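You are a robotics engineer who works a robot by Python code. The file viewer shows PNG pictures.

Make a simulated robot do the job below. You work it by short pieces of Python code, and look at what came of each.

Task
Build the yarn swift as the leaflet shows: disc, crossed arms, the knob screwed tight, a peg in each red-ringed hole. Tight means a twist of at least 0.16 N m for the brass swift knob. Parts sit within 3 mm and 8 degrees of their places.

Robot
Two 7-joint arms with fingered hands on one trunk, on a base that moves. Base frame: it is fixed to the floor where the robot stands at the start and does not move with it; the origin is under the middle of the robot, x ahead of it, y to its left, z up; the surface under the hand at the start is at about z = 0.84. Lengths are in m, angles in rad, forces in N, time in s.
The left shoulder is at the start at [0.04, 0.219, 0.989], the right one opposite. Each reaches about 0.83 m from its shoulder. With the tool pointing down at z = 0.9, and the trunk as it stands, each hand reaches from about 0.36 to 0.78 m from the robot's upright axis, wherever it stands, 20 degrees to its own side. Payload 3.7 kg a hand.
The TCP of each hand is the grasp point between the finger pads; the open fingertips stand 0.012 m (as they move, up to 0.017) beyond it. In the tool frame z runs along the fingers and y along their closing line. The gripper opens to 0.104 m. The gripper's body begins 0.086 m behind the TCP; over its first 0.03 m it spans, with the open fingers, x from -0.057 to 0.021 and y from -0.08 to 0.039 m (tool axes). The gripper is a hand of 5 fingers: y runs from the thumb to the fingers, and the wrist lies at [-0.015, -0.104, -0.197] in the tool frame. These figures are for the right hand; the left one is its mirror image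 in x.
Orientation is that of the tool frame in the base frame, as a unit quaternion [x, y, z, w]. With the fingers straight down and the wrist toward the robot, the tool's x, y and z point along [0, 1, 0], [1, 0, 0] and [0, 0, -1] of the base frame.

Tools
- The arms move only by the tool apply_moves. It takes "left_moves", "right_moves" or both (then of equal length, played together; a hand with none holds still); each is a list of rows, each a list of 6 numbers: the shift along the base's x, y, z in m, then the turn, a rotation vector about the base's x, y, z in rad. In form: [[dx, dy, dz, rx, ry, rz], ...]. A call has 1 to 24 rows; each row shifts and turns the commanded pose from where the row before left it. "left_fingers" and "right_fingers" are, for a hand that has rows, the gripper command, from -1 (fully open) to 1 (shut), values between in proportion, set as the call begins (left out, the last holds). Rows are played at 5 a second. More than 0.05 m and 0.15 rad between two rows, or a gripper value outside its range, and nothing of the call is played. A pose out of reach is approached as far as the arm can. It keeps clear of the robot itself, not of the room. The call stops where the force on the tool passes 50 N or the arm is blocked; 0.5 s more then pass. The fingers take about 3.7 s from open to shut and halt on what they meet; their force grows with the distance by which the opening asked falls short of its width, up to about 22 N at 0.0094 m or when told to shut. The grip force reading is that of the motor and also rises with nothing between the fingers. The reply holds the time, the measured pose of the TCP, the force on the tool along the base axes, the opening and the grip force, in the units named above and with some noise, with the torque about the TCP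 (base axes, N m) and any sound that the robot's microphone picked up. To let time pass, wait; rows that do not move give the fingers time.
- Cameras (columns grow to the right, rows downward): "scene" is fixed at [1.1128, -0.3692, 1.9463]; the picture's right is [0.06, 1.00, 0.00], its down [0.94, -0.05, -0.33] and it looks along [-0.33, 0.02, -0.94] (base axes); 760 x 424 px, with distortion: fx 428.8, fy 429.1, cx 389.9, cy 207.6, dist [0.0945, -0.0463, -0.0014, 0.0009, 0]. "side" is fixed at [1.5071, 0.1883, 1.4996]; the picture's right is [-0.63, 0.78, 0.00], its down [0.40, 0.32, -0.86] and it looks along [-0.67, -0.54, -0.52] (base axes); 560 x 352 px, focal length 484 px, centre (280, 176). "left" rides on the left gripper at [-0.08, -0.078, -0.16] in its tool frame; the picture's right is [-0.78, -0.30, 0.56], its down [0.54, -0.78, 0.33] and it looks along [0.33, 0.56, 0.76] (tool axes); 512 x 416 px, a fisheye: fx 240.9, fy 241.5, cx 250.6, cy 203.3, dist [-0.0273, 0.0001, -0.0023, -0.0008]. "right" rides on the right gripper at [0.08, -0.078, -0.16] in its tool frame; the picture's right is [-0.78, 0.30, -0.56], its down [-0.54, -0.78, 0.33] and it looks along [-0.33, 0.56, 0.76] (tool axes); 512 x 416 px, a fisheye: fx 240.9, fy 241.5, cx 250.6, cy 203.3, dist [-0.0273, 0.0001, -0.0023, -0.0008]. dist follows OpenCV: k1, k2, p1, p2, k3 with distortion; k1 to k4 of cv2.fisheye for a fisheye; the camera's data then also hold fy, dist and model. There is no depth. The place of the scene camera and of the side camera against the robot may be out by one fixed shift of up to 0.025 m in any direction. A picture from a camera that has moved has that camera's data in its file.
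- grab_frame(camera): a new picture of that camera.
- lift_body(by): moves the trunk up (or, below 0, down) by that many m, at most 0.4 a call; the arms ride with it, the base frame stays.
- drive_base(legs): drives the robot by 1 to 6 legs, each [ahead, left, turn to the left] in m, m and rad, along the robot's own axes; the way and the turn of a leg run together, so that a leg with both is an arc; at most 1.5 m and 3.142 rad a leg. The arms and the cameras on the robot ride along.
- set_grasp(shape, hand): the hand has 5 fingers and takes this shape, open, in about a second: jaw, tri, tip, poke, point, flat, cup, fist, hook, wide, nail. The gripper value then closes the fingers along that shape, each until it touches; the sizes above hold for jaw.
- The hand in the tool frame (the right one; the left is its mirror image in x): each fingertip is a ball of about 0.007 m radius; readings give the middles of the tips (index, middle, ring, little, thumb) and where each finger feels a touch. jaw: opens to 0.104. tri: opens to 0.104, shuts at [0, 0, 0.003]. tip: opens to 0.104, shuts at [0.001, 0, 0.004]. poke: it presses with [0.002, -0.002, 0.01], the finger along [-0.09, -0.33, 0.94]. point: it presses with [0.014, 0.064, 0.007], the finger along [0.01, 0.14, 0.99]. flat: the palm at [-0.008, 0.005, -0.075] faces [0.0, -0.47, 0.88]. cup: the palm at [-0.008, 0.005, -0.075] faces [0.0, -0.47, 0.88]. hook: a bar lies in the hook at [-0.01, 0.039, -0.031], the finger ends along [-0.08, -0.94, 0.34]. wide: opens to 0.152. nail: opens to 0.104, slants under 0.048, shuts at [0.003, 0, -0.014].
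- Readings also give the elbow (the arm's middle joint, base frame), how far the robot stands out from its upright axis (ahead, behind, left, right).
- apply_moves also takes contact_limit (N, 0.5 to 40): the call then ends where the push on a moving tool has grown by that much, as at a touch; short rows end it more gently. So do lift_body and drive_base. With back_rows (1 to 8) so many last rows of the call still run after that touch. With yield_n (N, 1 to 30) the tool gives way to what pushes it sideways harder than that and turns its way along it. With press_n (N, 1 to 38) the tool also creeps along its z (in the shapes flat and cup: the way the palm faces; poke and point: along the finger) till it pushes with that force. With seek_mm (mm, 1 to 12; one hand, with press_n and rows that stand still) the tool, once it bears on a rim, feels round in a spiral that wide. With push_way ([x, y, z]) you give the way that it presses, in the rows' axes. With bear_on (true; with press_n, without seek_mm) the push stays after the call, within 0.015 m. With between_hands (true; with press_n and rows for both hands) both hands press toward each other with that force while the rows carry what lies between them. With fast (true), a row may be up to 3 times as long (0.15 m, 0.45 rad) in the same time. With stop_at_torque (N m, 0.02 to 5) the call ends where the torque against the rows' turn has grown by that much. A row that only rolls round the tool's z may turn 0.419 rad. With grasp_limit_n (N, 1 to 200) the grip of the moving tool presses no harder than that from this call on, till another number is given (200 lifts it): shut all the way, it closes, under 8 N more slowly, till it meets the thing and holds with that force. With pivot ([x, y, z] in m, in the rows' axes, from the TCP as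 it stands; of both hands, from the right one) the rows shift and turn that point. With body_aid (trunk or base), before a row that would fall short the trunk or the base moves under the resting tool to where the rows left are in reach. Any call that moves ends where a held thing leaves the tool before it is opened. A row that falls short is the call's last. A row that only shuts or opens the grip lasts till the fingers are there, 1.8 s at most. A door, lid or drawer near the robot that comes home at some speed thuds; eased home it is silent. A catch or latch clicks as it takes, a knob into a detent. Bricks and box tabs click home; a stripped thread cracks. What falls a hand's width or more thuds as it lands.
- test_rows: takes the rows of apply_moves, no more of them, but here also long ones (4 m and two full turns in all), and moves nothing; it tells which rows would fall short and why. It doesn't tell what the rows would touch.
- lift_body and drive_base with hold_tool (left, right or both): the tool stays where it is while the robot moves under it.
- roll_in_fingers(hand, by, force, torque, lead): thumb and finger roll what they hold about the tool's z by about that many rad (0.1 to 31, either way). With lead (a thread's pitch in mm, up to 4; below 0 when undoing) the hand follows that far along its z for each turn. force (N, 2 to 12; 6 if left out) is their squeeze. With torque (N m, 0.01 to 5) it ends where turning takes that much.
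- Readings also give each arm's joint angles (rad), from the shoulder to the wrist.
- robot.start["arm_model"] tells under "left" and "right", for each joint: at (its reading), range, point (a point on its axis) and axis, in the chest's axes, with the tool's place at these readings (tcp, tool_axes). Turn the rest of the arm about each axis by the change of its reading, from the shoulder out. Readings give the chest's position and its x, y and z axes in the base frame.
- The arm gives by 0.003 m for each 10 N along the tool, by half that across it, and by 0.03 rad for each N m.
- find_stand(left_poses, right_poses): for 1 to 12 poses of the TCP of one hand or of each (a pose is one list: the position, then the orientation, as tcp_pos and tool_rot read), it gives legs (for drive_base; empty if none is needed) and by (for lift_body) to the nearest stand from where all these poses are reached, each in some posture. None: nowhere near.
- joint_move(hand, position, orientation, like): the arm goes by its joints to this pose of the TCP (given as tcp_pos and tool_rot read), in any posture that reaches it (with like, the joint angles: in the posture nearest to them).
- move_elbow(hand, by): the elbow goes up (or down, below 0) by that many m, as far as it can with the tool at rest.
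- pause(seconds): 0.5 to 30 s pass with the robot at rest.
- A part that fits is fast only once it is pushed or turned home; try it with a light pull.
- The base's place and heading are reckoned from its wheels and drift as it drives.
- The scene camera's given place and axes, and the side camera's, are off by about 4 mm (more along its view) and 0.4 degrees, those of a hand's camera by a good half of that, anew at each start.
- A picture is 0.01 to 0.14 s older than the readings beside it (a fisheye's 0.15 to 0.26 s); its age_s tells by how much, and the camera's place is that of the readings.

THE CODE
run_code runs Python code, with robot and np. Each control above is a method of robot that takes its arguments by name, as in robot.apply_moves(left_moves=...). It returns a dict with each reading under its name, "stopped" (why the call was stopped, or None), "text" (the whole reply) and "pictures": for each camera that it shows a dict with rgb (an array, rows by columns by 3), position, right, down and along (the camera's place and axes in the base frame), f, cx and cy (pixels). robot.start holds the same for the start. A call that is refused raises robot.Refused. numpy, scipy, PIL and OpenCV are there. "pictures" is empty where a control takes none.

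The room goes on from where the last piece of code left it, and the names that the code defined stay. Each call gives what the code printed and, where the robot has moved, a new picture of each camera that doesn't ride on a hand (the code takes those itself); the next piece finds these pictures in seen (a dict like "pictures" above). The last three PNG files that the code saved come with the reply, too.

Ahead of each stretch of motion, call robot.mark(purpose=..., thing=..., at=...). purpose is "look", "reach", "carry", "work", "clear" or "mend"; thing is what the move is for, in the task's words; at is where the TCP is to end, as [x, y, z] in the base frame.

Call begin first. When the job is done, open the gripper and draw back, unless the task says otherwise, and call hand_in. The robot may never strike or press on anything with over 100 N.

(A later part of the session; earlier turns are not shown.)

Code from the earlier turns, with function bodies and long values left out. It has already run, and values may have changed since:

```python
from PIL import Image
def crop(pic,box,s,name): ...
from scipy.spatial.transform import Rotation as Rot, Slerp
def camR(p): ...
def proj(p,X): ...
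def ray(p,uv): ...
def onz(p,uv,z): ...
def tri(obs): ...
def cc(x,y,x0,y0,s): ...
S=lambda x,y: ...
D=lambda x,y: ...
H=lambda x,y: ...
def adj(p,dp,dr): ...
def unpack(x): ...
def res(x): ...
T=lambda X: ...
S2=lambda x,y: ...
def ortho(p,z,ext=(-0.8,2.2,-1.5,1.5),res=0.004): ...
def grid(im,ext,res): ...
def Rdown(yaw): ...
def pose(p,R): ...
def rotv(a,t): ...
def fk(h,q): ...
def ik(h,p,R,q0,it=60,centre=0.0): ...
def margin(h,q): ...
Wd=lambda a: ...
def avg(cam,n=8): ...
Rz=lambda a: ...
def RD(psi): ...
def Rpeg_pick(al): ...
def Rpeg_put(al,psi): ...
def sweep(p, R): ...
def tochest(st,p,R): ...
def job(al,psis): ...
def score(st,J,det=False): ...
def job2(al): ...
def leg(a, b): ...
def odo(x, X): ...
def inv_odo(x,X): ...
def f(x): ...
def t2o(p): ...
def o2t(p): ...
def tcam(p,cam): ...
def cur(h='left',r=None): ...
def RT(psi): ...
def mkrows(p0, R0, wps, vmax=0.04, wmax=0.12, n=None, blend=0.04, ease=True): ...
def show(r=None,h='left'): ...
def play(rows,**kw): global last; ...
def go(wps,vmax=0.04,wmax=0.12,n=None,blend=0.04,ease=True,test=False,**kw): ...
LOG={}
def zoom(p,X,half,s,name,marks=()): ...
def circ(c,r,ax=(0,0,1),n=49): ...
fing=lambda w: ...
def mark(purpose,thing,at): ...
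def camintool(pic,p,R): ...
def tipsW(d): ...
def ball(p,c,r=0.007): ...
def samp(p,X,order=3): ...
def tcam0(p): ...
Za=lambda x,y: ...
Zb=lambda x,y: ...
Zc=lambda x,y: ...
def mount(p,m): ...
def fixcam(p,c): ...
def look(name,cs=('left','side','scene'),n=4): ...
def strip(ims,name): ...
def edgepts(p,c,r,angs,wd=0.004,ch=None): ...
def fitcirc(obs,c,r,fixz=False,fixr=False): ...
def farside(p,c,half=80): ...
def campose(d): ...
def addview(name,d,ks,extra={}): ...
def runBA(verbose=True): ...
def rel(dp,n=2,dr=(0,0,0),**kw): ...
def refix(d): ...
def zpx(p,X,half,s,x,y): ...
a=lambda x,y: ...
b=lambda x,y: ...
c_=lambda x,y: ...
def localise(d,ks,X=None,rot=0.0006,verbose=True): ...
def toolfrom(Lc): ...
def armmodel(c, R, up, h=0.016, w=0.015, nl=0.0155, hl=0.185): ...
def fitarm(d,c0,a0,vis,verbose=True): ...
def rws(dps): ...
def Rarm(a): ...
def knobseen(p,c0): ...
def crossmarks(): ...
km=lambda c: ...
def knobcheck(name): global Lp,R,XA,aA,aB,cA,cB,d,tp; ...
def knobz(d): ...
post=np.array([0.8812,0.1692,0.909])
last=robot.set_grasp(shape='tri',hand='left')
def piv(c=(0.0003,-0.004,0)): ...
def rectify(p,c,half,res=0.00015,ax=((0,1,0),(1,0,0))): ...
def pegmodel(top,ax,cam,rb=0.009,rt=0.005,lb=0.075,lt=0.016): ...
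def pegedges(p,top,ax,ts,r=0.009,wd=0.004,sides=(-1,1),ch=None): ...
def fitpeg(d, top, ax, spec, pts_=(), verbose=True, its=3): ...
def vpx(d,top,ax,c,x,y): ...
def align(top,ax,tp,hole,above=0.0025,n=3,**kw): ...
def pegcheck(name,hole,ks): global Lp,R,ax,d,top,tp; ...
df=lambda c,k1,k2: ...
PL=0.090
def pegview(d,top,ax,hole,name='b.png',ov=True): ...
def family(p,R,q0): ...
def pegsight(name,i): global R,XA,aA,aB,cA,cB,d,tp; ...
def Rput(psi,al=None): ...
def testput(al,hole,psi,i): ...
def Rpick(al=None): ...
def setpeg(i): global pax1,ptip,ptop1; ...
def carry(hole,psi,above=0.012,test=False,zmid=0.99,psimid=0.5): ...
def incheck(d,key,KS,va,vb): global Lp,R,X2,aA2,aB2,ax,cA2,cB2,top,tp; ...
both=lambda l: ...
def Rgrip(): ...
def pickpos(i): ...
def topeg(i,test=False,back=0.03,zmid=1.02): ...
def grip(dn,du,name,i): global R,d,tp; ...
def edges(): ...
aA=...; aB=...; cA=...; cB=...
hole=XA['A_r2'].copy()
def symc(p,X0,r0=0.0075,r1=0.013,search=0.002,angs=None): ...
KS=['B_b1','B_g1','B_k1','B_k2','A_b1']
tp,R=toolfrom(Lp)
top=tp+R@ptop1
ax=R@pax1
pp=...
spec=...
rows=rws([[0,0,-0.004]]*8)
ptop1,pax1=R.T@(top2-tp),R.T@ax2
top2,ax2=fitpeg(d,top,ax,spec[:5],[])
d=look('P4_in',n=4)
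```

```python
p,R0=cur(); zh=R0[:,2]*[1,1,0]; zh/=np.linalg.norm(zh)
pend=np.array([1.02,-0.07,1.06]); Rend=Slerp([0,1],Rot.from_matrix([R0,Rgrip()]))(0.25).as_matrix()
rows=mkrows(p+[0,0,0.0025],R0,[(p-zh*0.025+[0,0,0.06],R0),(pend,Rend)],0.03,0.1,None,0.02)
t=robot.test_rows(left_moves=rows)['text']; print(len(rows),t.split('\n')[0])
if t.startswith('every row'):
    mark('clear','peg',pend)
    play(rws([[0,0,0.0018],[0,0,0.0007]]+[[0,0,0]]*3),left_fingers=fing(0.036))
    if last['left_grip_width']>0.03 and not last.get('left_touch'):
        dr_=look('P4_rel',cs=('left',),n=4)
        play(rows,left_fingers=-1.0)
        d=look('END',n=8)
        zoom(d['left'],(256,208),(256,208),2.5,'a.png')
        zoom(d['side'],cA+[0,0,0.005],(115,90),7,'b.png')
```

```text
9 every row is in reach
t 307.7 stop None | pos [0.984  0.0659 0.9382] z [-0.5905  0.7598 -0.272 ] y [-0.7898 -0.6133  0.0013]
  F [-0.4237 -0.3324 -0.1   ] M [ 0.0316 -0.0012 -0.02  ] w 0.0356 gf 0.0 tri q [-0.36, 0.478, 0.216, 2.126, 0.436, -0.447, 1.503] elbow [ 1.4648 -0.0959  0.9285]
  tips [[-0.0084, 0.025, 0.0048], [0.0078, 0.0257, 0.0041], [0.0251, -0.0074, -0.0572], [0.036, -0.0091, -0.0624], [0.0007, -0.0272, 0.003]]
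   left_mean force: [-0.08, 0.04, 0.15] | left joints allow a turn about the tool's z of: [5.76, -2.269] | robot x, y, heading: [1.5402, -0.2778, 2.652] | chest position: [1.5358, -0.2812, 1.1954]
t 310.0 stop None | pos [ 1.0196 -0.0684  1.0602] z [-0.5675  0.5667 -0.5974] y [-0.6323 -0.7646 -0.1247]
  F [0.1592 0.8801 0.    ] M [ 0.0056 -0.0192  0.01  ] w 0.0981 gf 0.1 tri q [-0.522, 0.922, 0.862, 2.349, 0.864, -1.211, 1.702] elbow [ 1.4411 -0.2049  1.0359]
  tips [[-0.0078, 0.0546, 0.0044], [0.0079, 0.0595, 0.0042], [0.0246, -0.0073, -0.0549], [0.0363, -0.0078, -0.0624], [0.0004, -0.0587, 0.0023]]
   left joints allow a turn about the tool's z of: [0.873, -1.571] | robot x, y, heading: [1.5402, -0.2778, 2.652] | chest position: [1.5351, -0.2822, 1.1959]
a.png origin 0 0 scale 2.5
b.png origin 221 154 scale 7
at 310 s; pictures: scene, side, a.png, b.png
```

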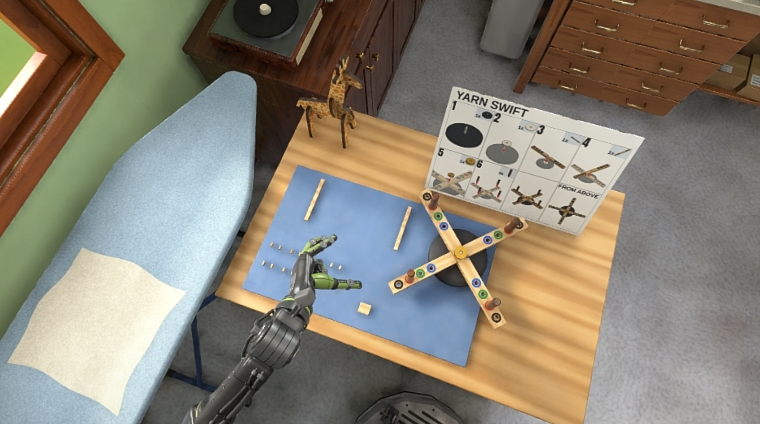

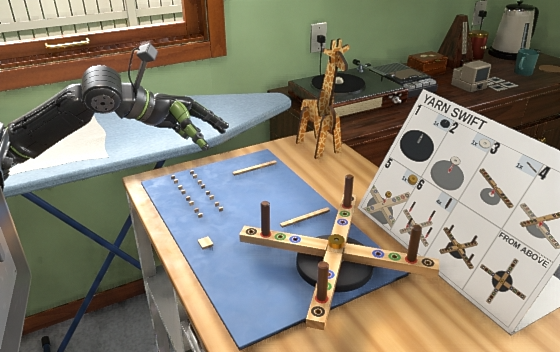

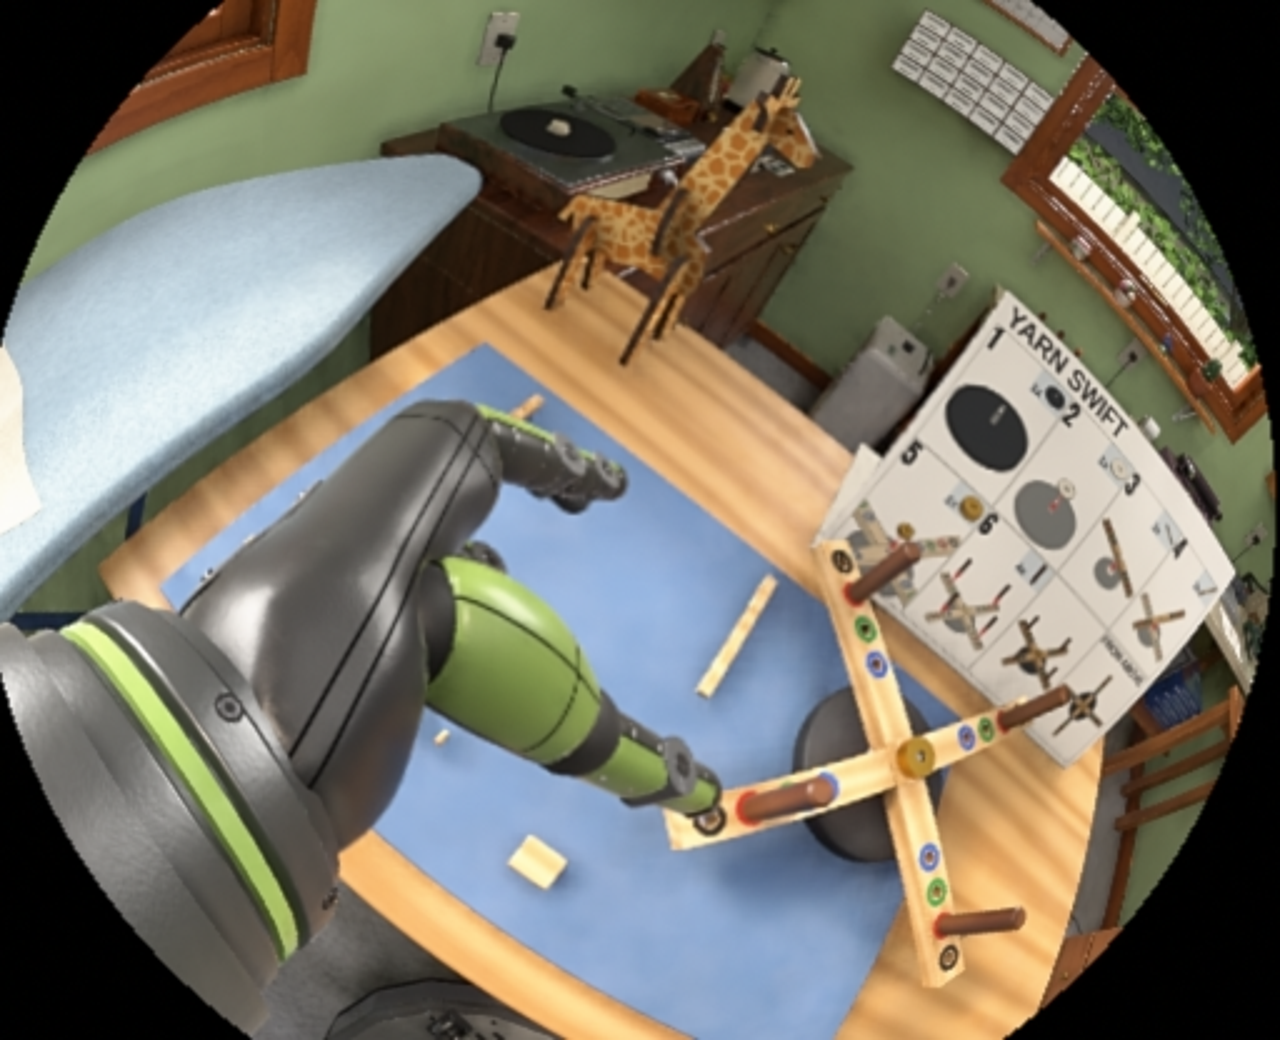

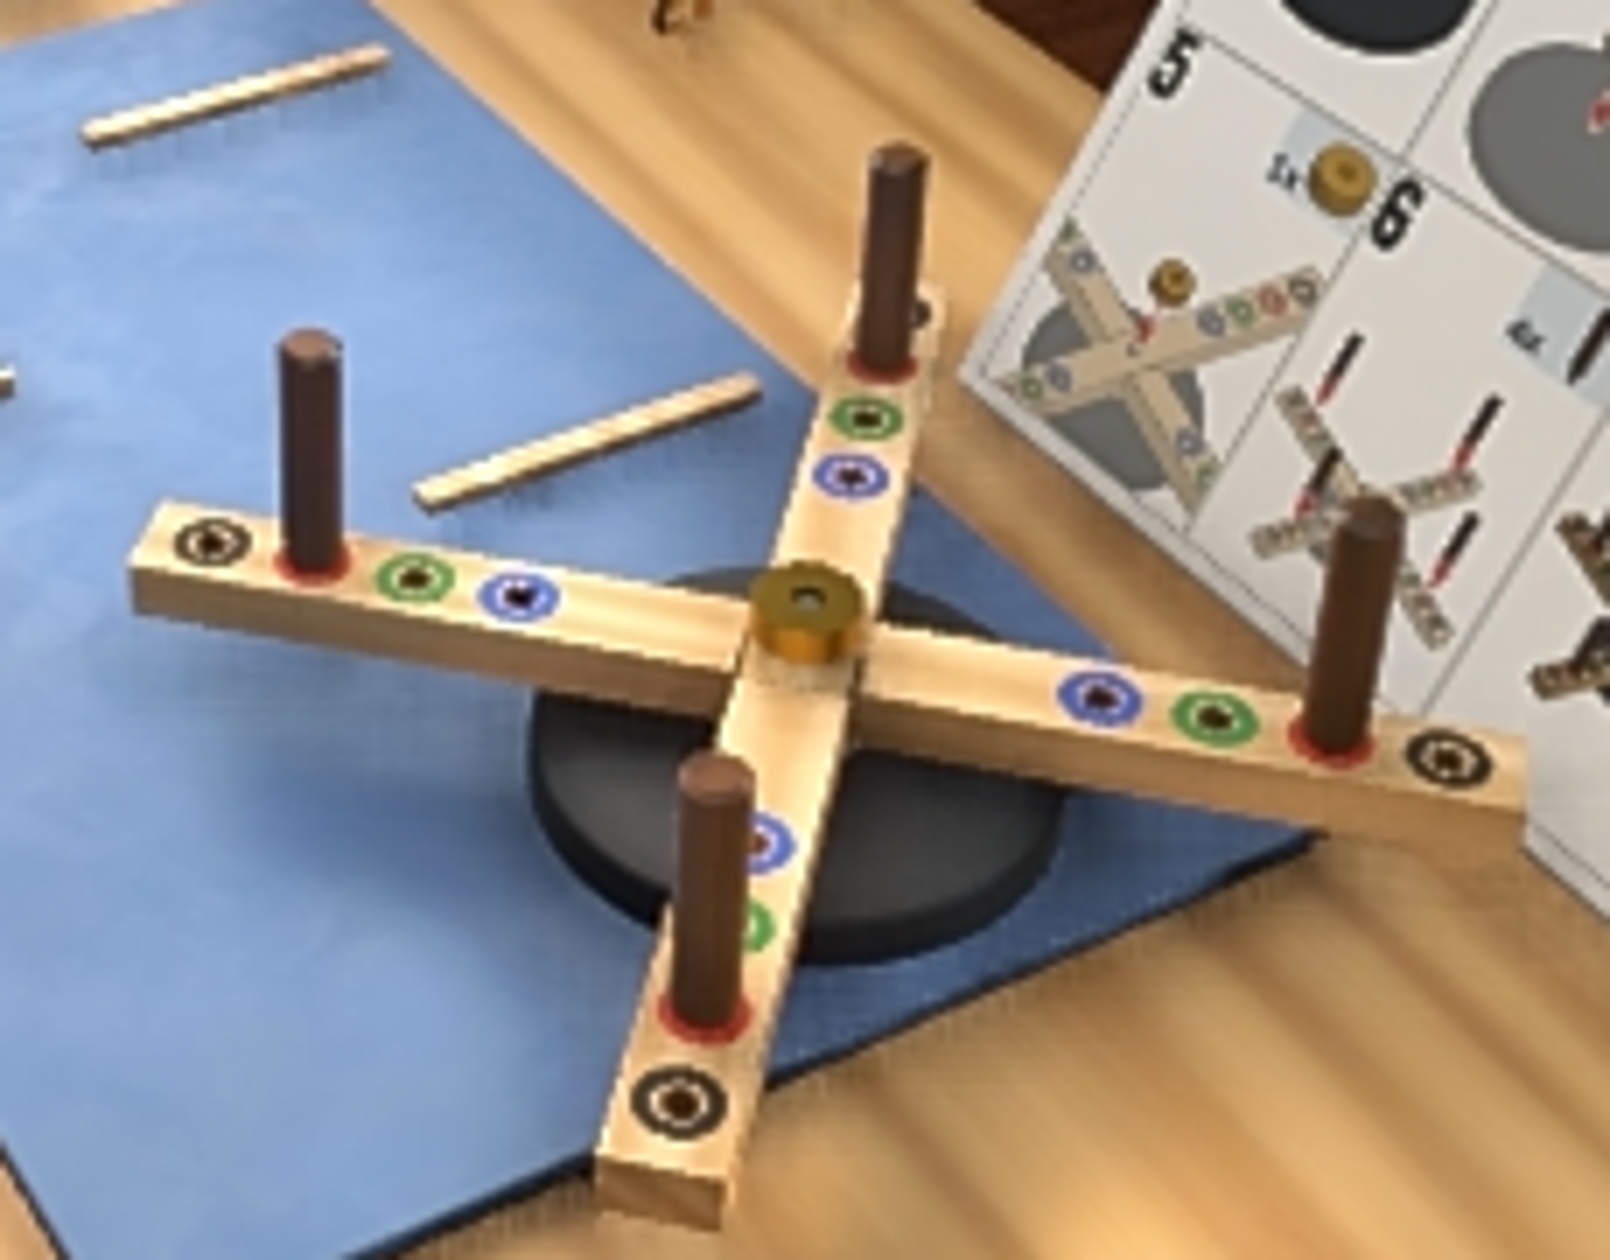

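```python
cA,aA=fitarm(d,cA,aA,{'side':['k1','g1','b1','k2','g2','b2'],'scene':['g1','b1','k2','g2','b2']}); cB,aB=fitarm(d,cB,aB,{'side':['k1','g2','b2'],'scene':['k1','g1','b1','g2','b2']}); XA=crossmarks()
Lp=localise(d,['B_b1','B_g1','B_k1','B_k2','B_g2','B_b2','A_b1'],XA)
up=np.array([0,0,1.])
ims=[zoom(d['side'],XA[k]+up*0.037,(14,26),15,None,pegmodel(XA[k]+up*0.074,-up,d['side'],lb=0.074,lt=0.0)) for k in ['A_r1','B_r2','B_r1','A_r2']]
strip(ims,'a.png')
c=0.5*(cA+cB)
d3=LOG['P4_rel']; L3=localise(d3,['B_b1','B_g1','B_k1','B_k2','B_g2'],XA)
km=[circ([c[0],c[1],0.911],0.016),circ([c[0],c[1],0.8944],0.016)]
strip([zoom(L3,c+up*0.008,20,15,None,km),zoom(L3,c+up*0.008,20,15,None),zoom(d['side'],c+up*0.008,15,20,None,km)],'b.png')
print([(k,np.round(LOG[k]['pose'][0][2],4)) for k in LOG if k.startswith('K')])
s0=robot.start['pictures']['scene']['rgb']; s1=d['raw_scene']['rgb']
strip([Image.fromarray(np.asarray(s0,np.uint8)),Image.fromarray(np.asarray(s1,np.uint8))],'c.png')
print(last['right_grip_width'],last['right_tcp_pos'])
```

```text
arm centre [0.8811 0.1693 0.8943] yaw 134.99 pitch -0.05 res 0.17 0.07
arm centre [0.881  0.1692 0.8945] yaw 45.35 pitch -0.08 res 0.1 0.05
loc [-0.97  2.82  0.75 -0.29  0.94 -3.02] res 0.45
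loc [ 0.64  1.03 -0.19 -0.47  0.44 -0.45] res 0.4
[('K_hi', np.float64(0.9187)), ('K_lo', np.float64(0.8855)), ('K_grip', np.float64(0.8613)), ('K_over', np.float64(0.9415)), ('K_near', np.float64(0.9241)), ('K_on', np.float64(0.9146)), ('K_r1', np.float64(0.9141)), ('K_r2', np.float64(0.9114)), ('K_r3', np.float64(0.9098)), ('K_r4', np.float64(0.9363)), ('K_t1', np.float64(0.9105)), ('K_t2', np.float64(0.9105)), ('K_t3', np.float64(0.9103))]
0.104 [1.3847, 0.2704, 0.8602]
at 310 s; pictures: a.png, b.png, c.png
```

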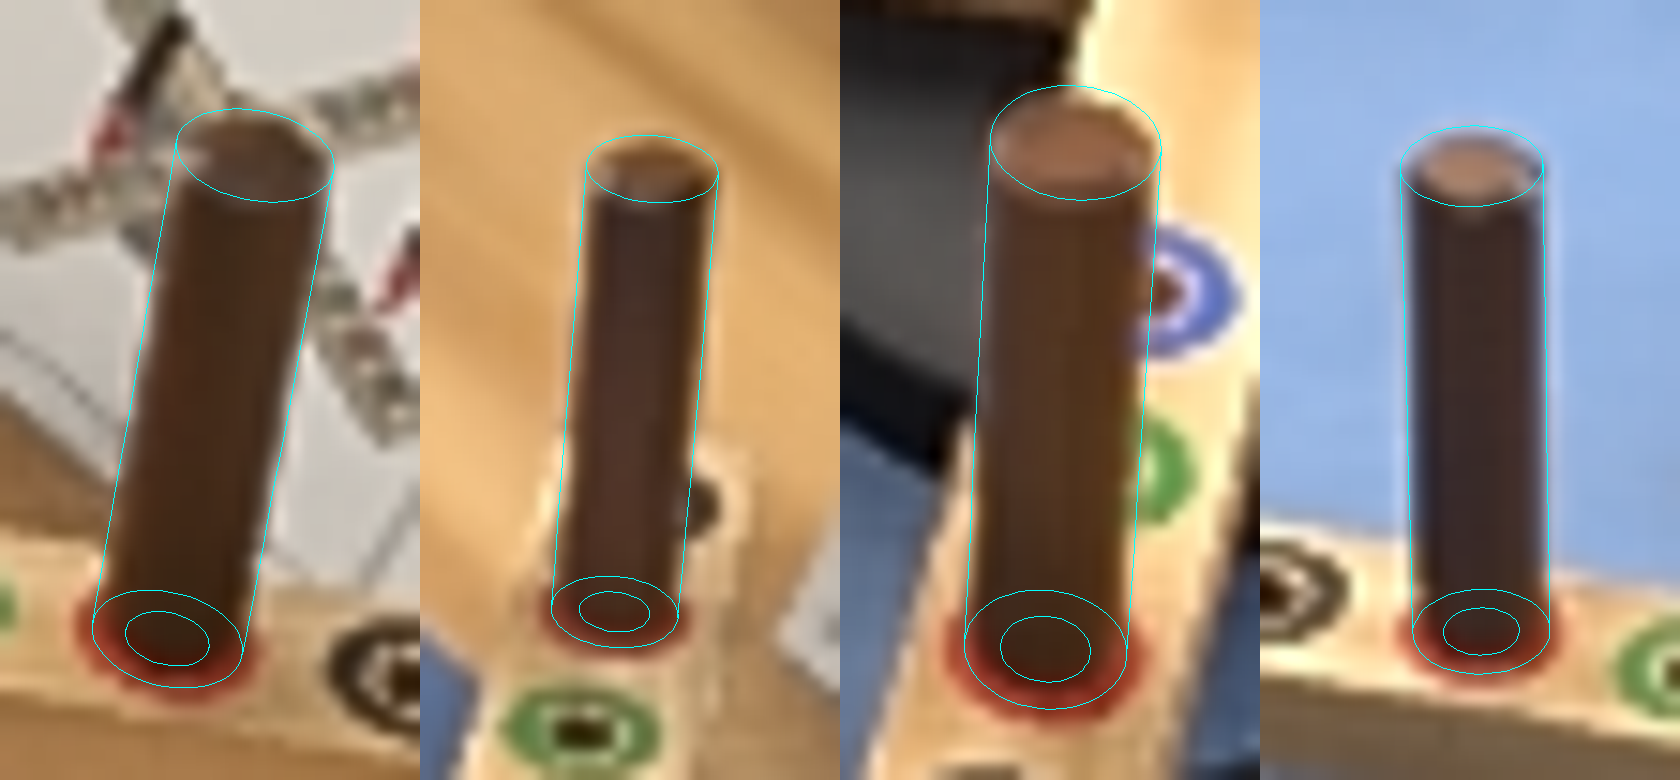

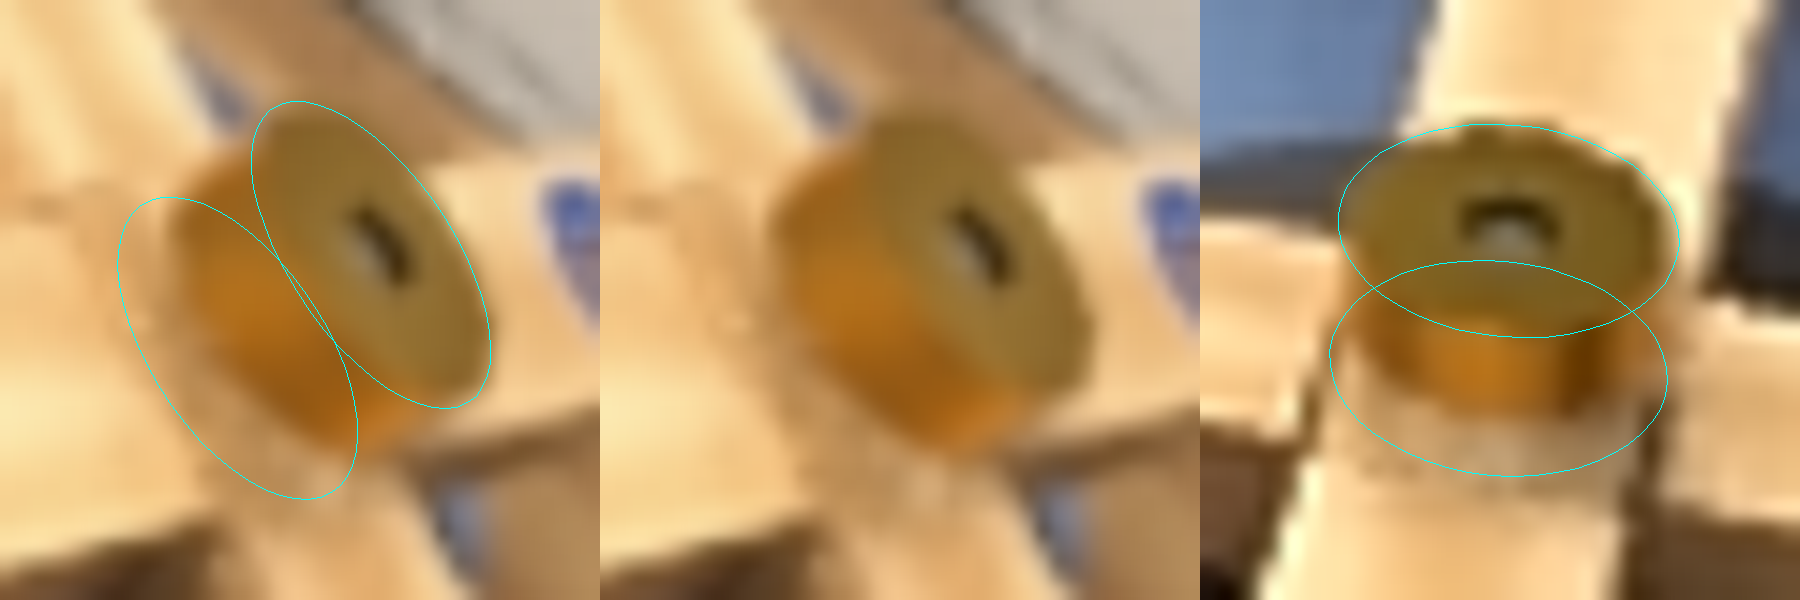

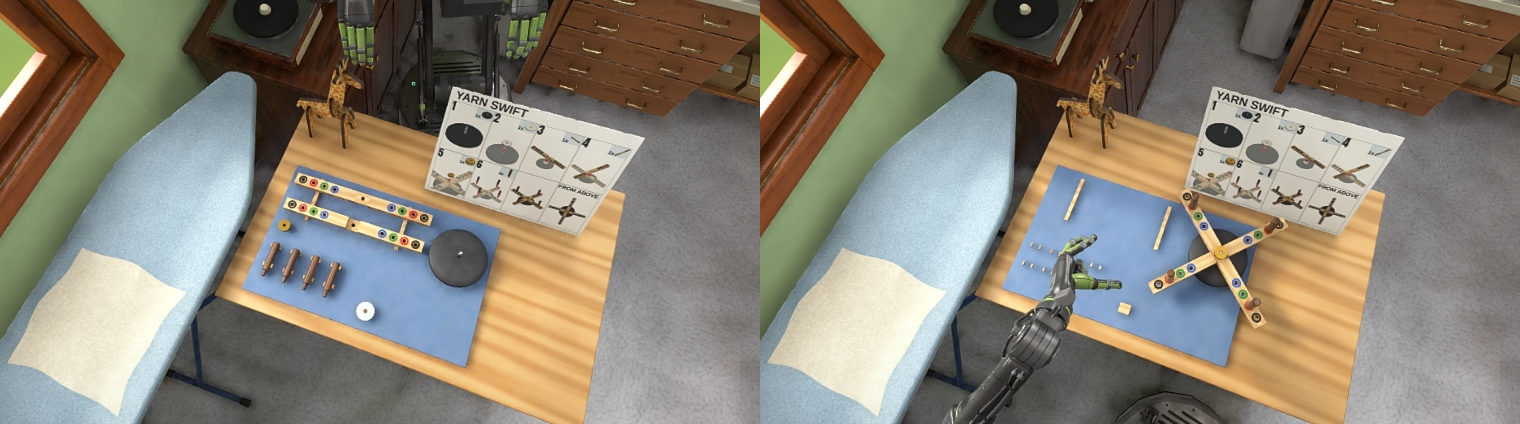

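```python
print(list(LOG.keys()))
ims=[]
for k in LOG:
    dd=LOG[k]
    if k.startswith(('P','p','E')) or 'left' not in dd: continue
    p=dd.get('L',dd['left']); v=np.array([c[0],c[1],0.9])-p['position']; dist=np.linalg.norm(v); uv=proj(p,np.array([c[0],c[1],0.9]))[0]
    print(k,round(dist,3),np.round(uv),round(np.degrees(np.arcsin(-v[2]/dist))),'L' in dd,[q for q in ('side','scene') if q in dd])
```

```text
['disc_hi', 'disc_lo', 'disc_grip', 'disc_over', 'disc_near', 'disc_down', 'A_hi', 'A_grip', 'A_over', 'A_near', 'A_down', 'B_hi', 'B_grip', 'B_over', 'B_near', 'B_down', 'B_rel', 'K_hi', 'K_lo', 'K_grip', 'K_over', 'K_near', 'K_on', 'K_r1', 'K_r2', 'K_r3', 'K_r4', 'K_t1', 'K_t2', 'K_t3', 'P1_hi', 'P1_grip', 'P1_over', 'P1_near', 'P1_in', 'P1_home', 'P1_rel', 'P2_hi', 'P2_grip', 'p2a', 'P2_low', 'P2_grip2', 'P2_over', 'P2_near', 'P2_in', 'P2_home', 'P3_hi', 'P3_grip', 'P3_over', 'P3_near', 'P3_in', 'P4_hi', 'P4_grip', 'P4_over', 'P4_near', 'P4_in', 'P4_rel', 'END']
disc_hi 0.388 [293.  73.] 34 False ['side', 'scene']
disc_lo 0.342 [265.  31.] 22 False ['side', 'scene']
disc_grip 0.337 [261.  26.] 21 False ['side', 'scene']
disc_over 0.242 [281. 256.] 62 False ['side', 'scene']
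disc_near 0.211 [266. 250.] 58 True ['side', 'scene']
disc_down 0.183 [240. 245.] 51 False ['side', 'scene']
A_hi 0.267 [488.  69.] 36 False ['side', 'scene']
A_grip 0.248 [489.  44.] 30 True ['side', 'scene']
A_over 0.229 [275. 254.] 60 False ['side', 'scene']
A_near 0.213 [265. 254.] 57 False ['side', 'scene']
A_down 0.185 [243. 246.] 52 False ['side', 'scene']
B_hi 0.249 [544. 126.] 37 True ['side', 'scene']
B_grip 0.239 [546. 110.] 34 True ['side', 'scene']
B_over 0.217 [273. 255.] 60 True ['side', 'scene']
B_near 0.211 [264. 257.] 57 False ['side', 'scene']
B_down 0.199 [256. 255.] 55 False ['side', 'scene']
B_rel 0.199 [257. 253.] 55 False ['side', 'scene']
K_hi 0.389 [581. 224.] 27 False ['side', 'scene']
K_lo 0.376 [574. 216.] 22 False ['side', 'scene']
K_grip 0.367 [564. 209.] 19 False ['side', 'scene']
K_over 0.231 [274. 257.] 60 True ['side', 'scene']
K_near 0.216 [269. 251.] 58 True ['side']
K_on 0.208 [261. 249.] 56 True ['side']
K_r1 0.207 [261. 249.] 57 True ['side', 'scene']
K_r2 0.205 [259. 242.] 56 True ['side', 'scene']
K_r3 0.215 [238. 253.] 52 True ['side', 'scene']
K_r4 0.224 [274. 258.] 60 True ['side', 'scene']
K_t1 0.199 [263. 251.] 57 False ['side', 'scene']
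K_t2 0.199 [262. 252.] 57 False ['side', 'scene']
K_t3 0.201 [263. 251.] 56 False ['side', 'scene']
at 310 s; pictures: none, as the robot has not moved
```

```python
def pm(): return [circ([c[0],c[1],z],r) for z,r in ((0.8944,0.006),(0.899,0.006),(0.911,0.004))]
X=np.array([c[0],c[1],0.893])
ks=[('disc_hi','left'),('disc_lo','left'),('A_hi','left'),('A_grip','L'),('disc_hi','side')]
strip([zoom(LOG[k][q],X,(18,26),11,None) for k,q in ks],'a.png')
strip([zoom(LOG[k][q],X,(18,26),11,None,pm()) for k,q in ks],'b.png')
strip([zoom(LOG['P2_over']['left'],(324,164),16,20,None),zoom(LOG['K_hi']['side'],X+[0,0,0.006],16,20,None),zoom(LOG['B_rel']['left'],X+[0,0,0.006],20,16,None)],'c.png')
```

```text
at 310 s; pictures: a.png, b.png, c.png
```

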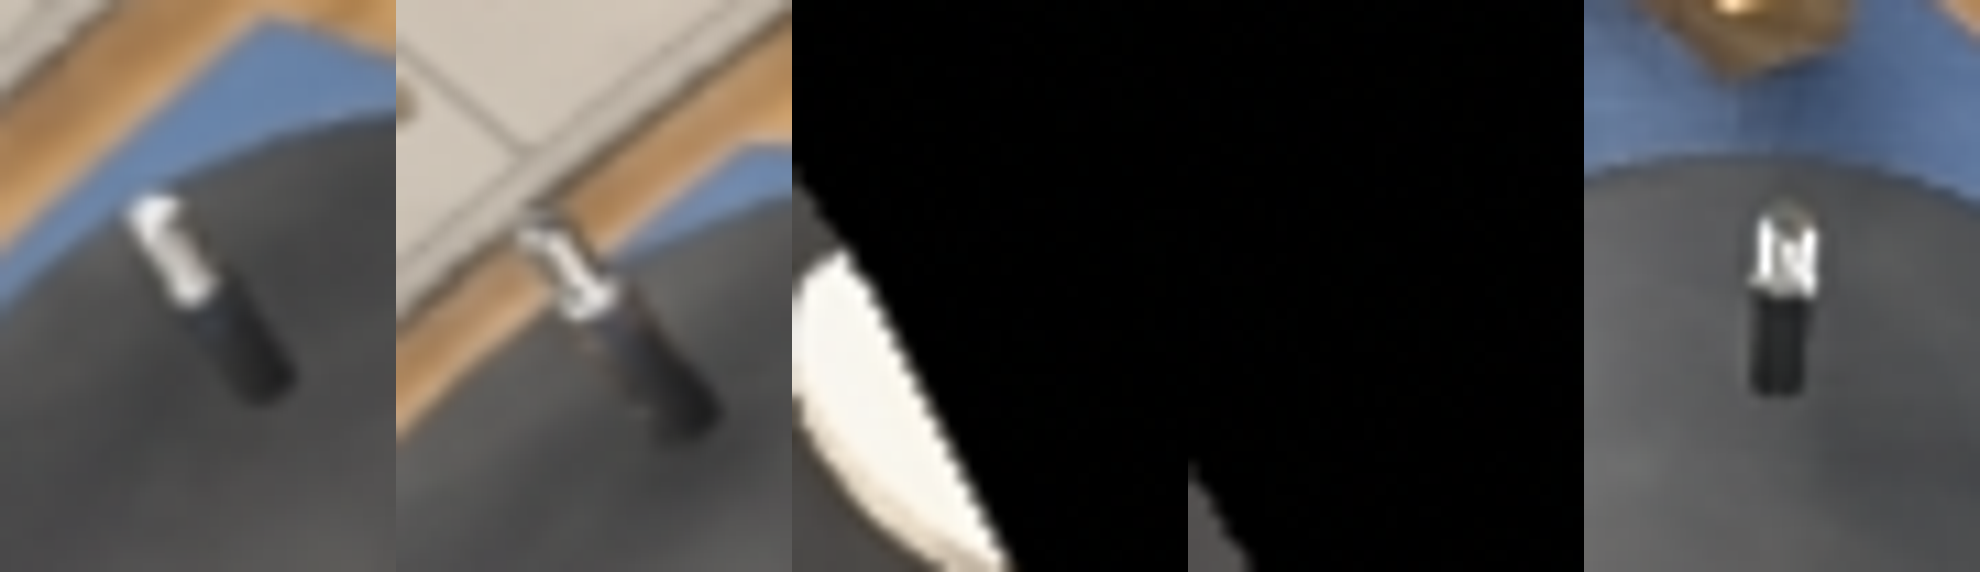

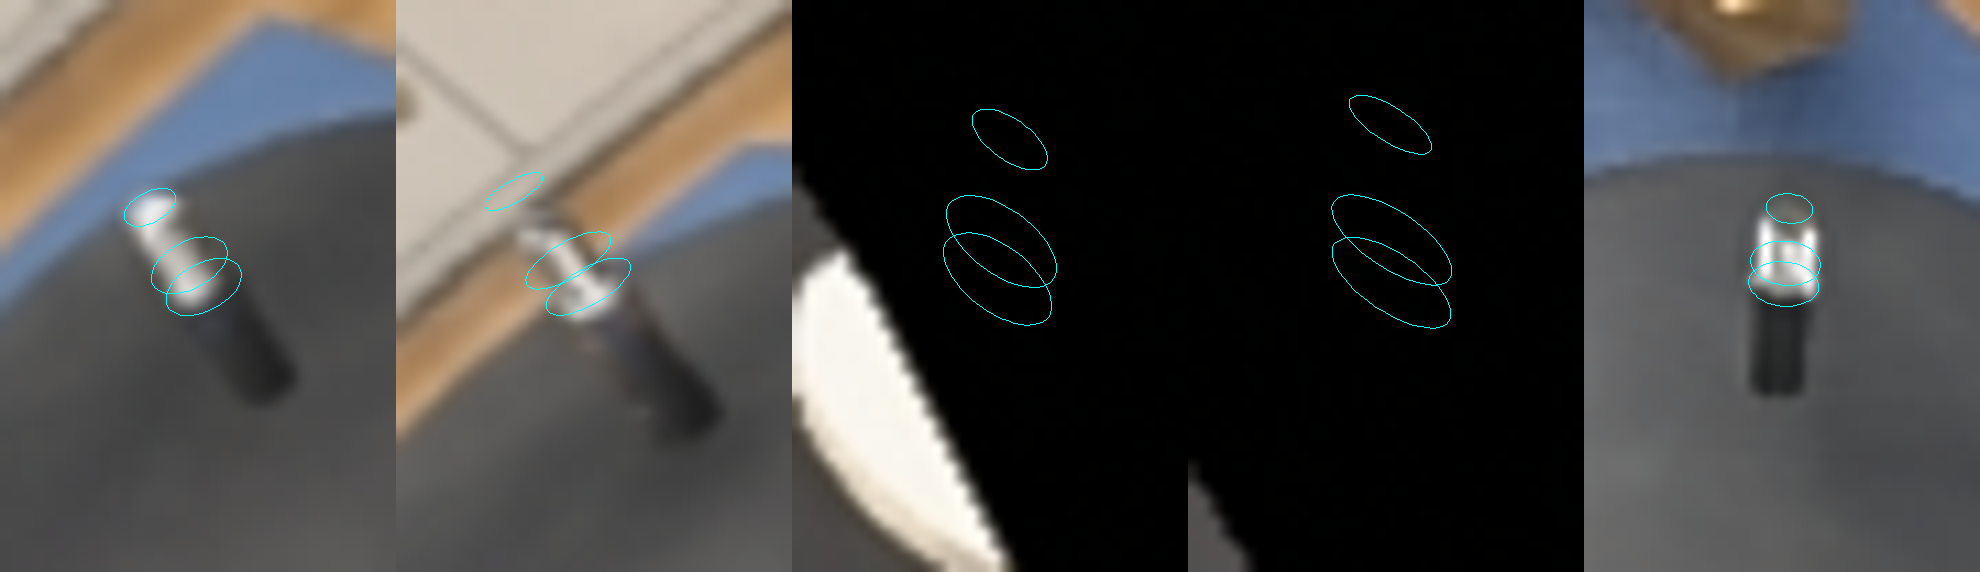

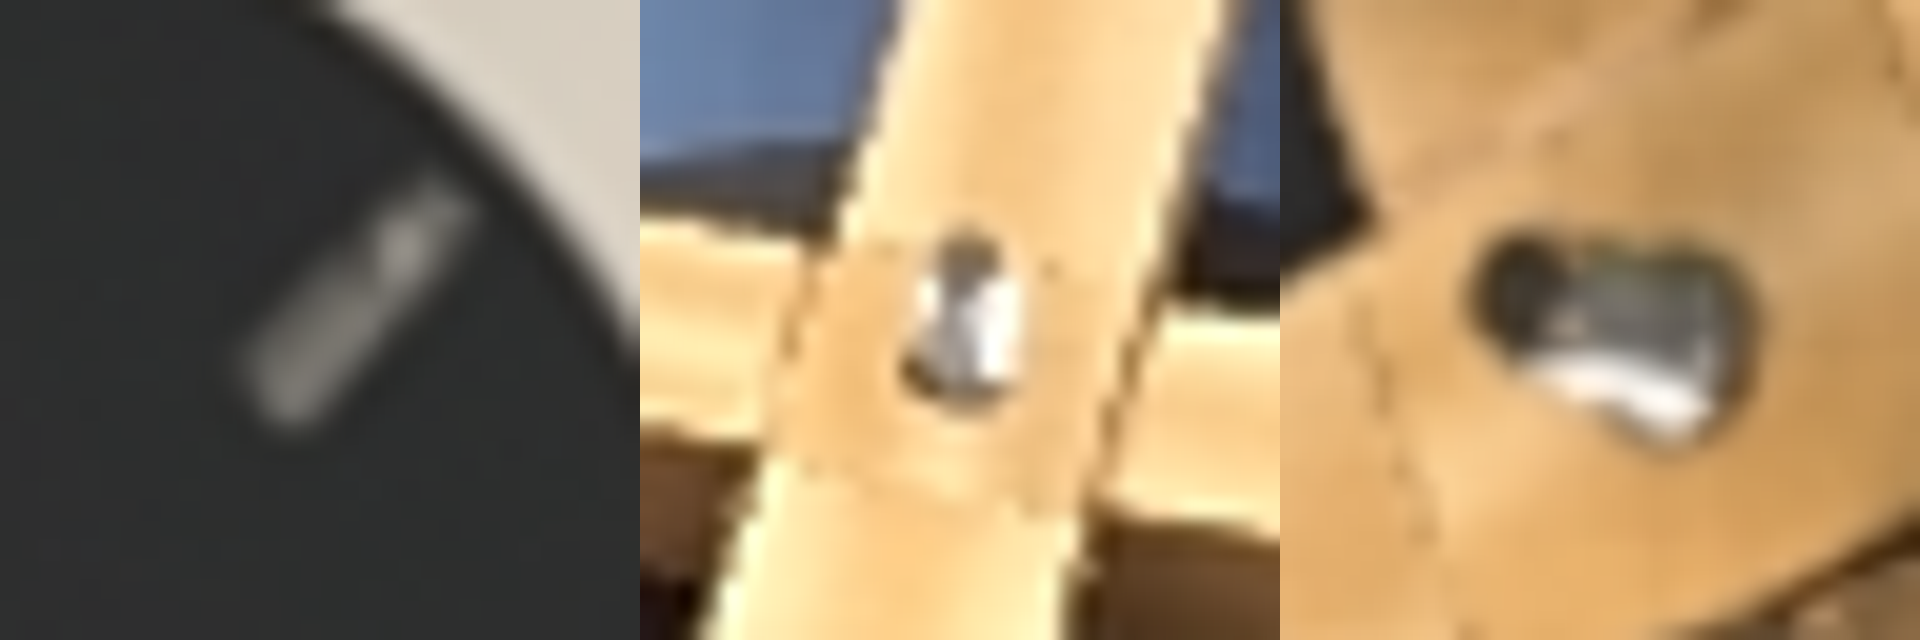

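```python
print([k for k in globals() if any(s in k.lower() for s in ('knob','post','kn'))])
kp=LOG['K_grip']['pose'][0].copy(); kp[2]=0.856; print(kp)
cands=[]
for k in LOG:
    dd=LOG[k]
    if k.startswith(('P','p','E','K_o','K_n','K_r','K_t')): continue
    p=dd.get('L',dd['left']); v=kp-p['position']; dist=np.linalg.norm(v); uv=proj(p,kp)[0]
    print(k,round(dist,3),np.round(uv),round(np.degrees(np.arcsin(-v[2]/dist))))
strip([zoom(LOG['K_hi']['left'],kp,28,11,None),zoom(LOG['K_lo']['left'],kp,30,10,None),zoom(LOG['B_rel']['side'],kp,14,22,None)],'a.png')
strip([zoom(LOG['P2_over']['left'],(303,224),16,20,None),zoom(LOG['P3_in']['left'],(172,86),12,26,None),zoom(LOG['P2_near']['L'],c+up*0.008,26,12,None,km)],'b.png')
```

```text
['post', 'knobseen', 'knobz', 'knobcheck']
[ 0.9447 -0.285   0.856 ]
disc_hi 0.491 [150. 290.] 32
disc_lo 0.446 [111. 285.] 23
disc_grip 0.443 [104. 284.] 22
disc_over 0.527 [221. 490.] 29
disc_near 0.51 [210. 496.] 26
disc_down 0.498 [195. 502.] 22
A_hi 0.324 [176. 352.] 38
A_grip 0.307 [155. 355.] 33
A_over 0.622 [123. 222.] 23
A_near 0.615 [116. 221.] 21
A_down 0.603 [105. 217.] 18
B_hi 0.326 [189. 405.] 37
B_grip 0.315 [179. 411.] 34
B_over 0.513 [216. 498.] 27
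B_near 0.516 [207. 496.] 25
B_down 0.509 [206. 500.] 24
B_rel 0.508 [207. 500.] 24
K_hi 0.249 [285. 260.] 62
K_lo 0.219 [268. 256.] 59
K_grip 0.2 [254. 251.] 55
at 310 s; pictures: a.png, b.png
```

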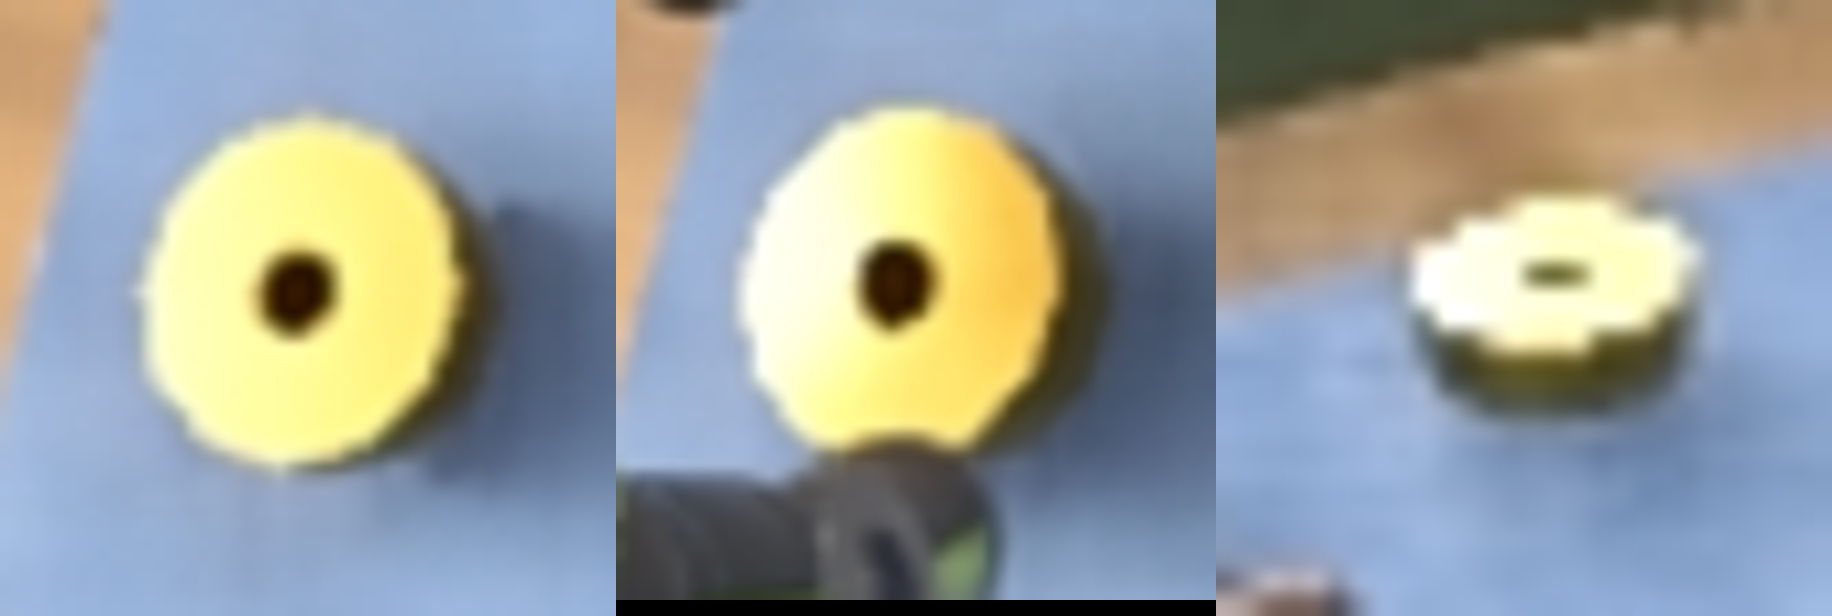

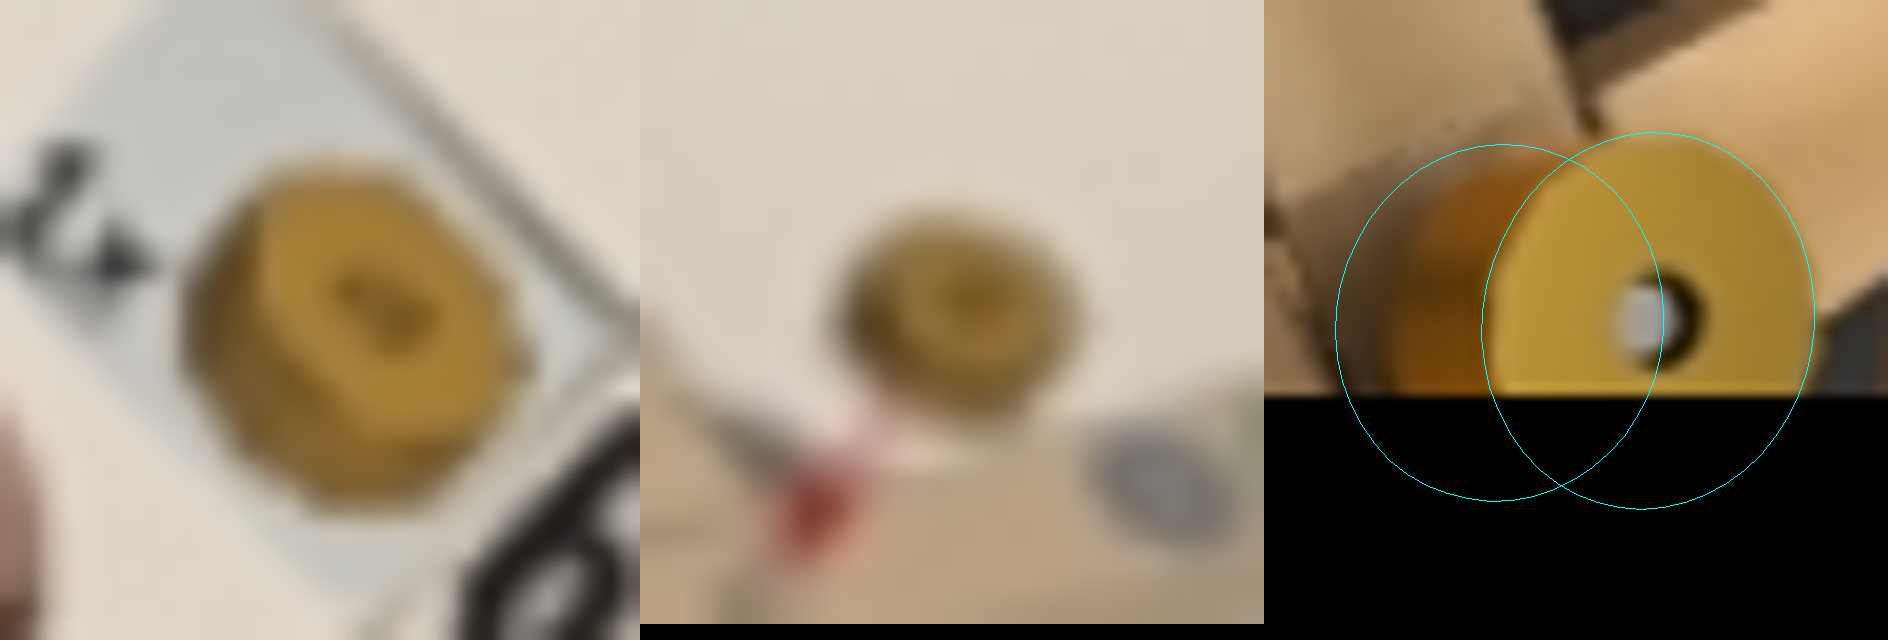

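```python
ob=[(LOG['K_hi']['left'],zpx(LOG['K_hi']['left'],kp,28,11,297,293)),(LOG['K_lo']['left'],zpx(LOG['K_lo']['left'],kp,30,10,897-616,282)),(LOG['B_rel']['side'],zpx(LOG['B_rel']['side'],kp,14,22,1555-1216,273))]
kt,res=tri(ob); print(kt,res)
mm=[circ(kt,0.016),circ([kt[0],kt[1],0.848],0.016)]
vs=[('disc_lo','left'),('disc_grip','left'),('A_grip','L'),('A_hi','left'),('B_rel','side')]
strip([zoom(LOG[k][q],kp,16,12,None) for k,q in vs],'a.png')
strip([zoom(LOG[k][q],kp,16,12,None,mm) for k,q in vs],'b.png')
ims=[]
for k in ('K_over','K_near','K_on','K_r2','K_r4'):
    ims.append(zoom(LOG[k]['side'],np.array([c[0],c[1],0.92 if k in('K_over',) else 0.908]),(16,24),12,None))
strip(ims,'c.png'); print(post)
```

```text
[ 0.9433 -0.284   0.8626] [array([-0.3,  0.3]), array([ 0.3, -0.3]), array([-0., -0.])]
[0.8812 0.1692 0.909 ]
at 310 s; pictures: a.png, b.png, c.png
```

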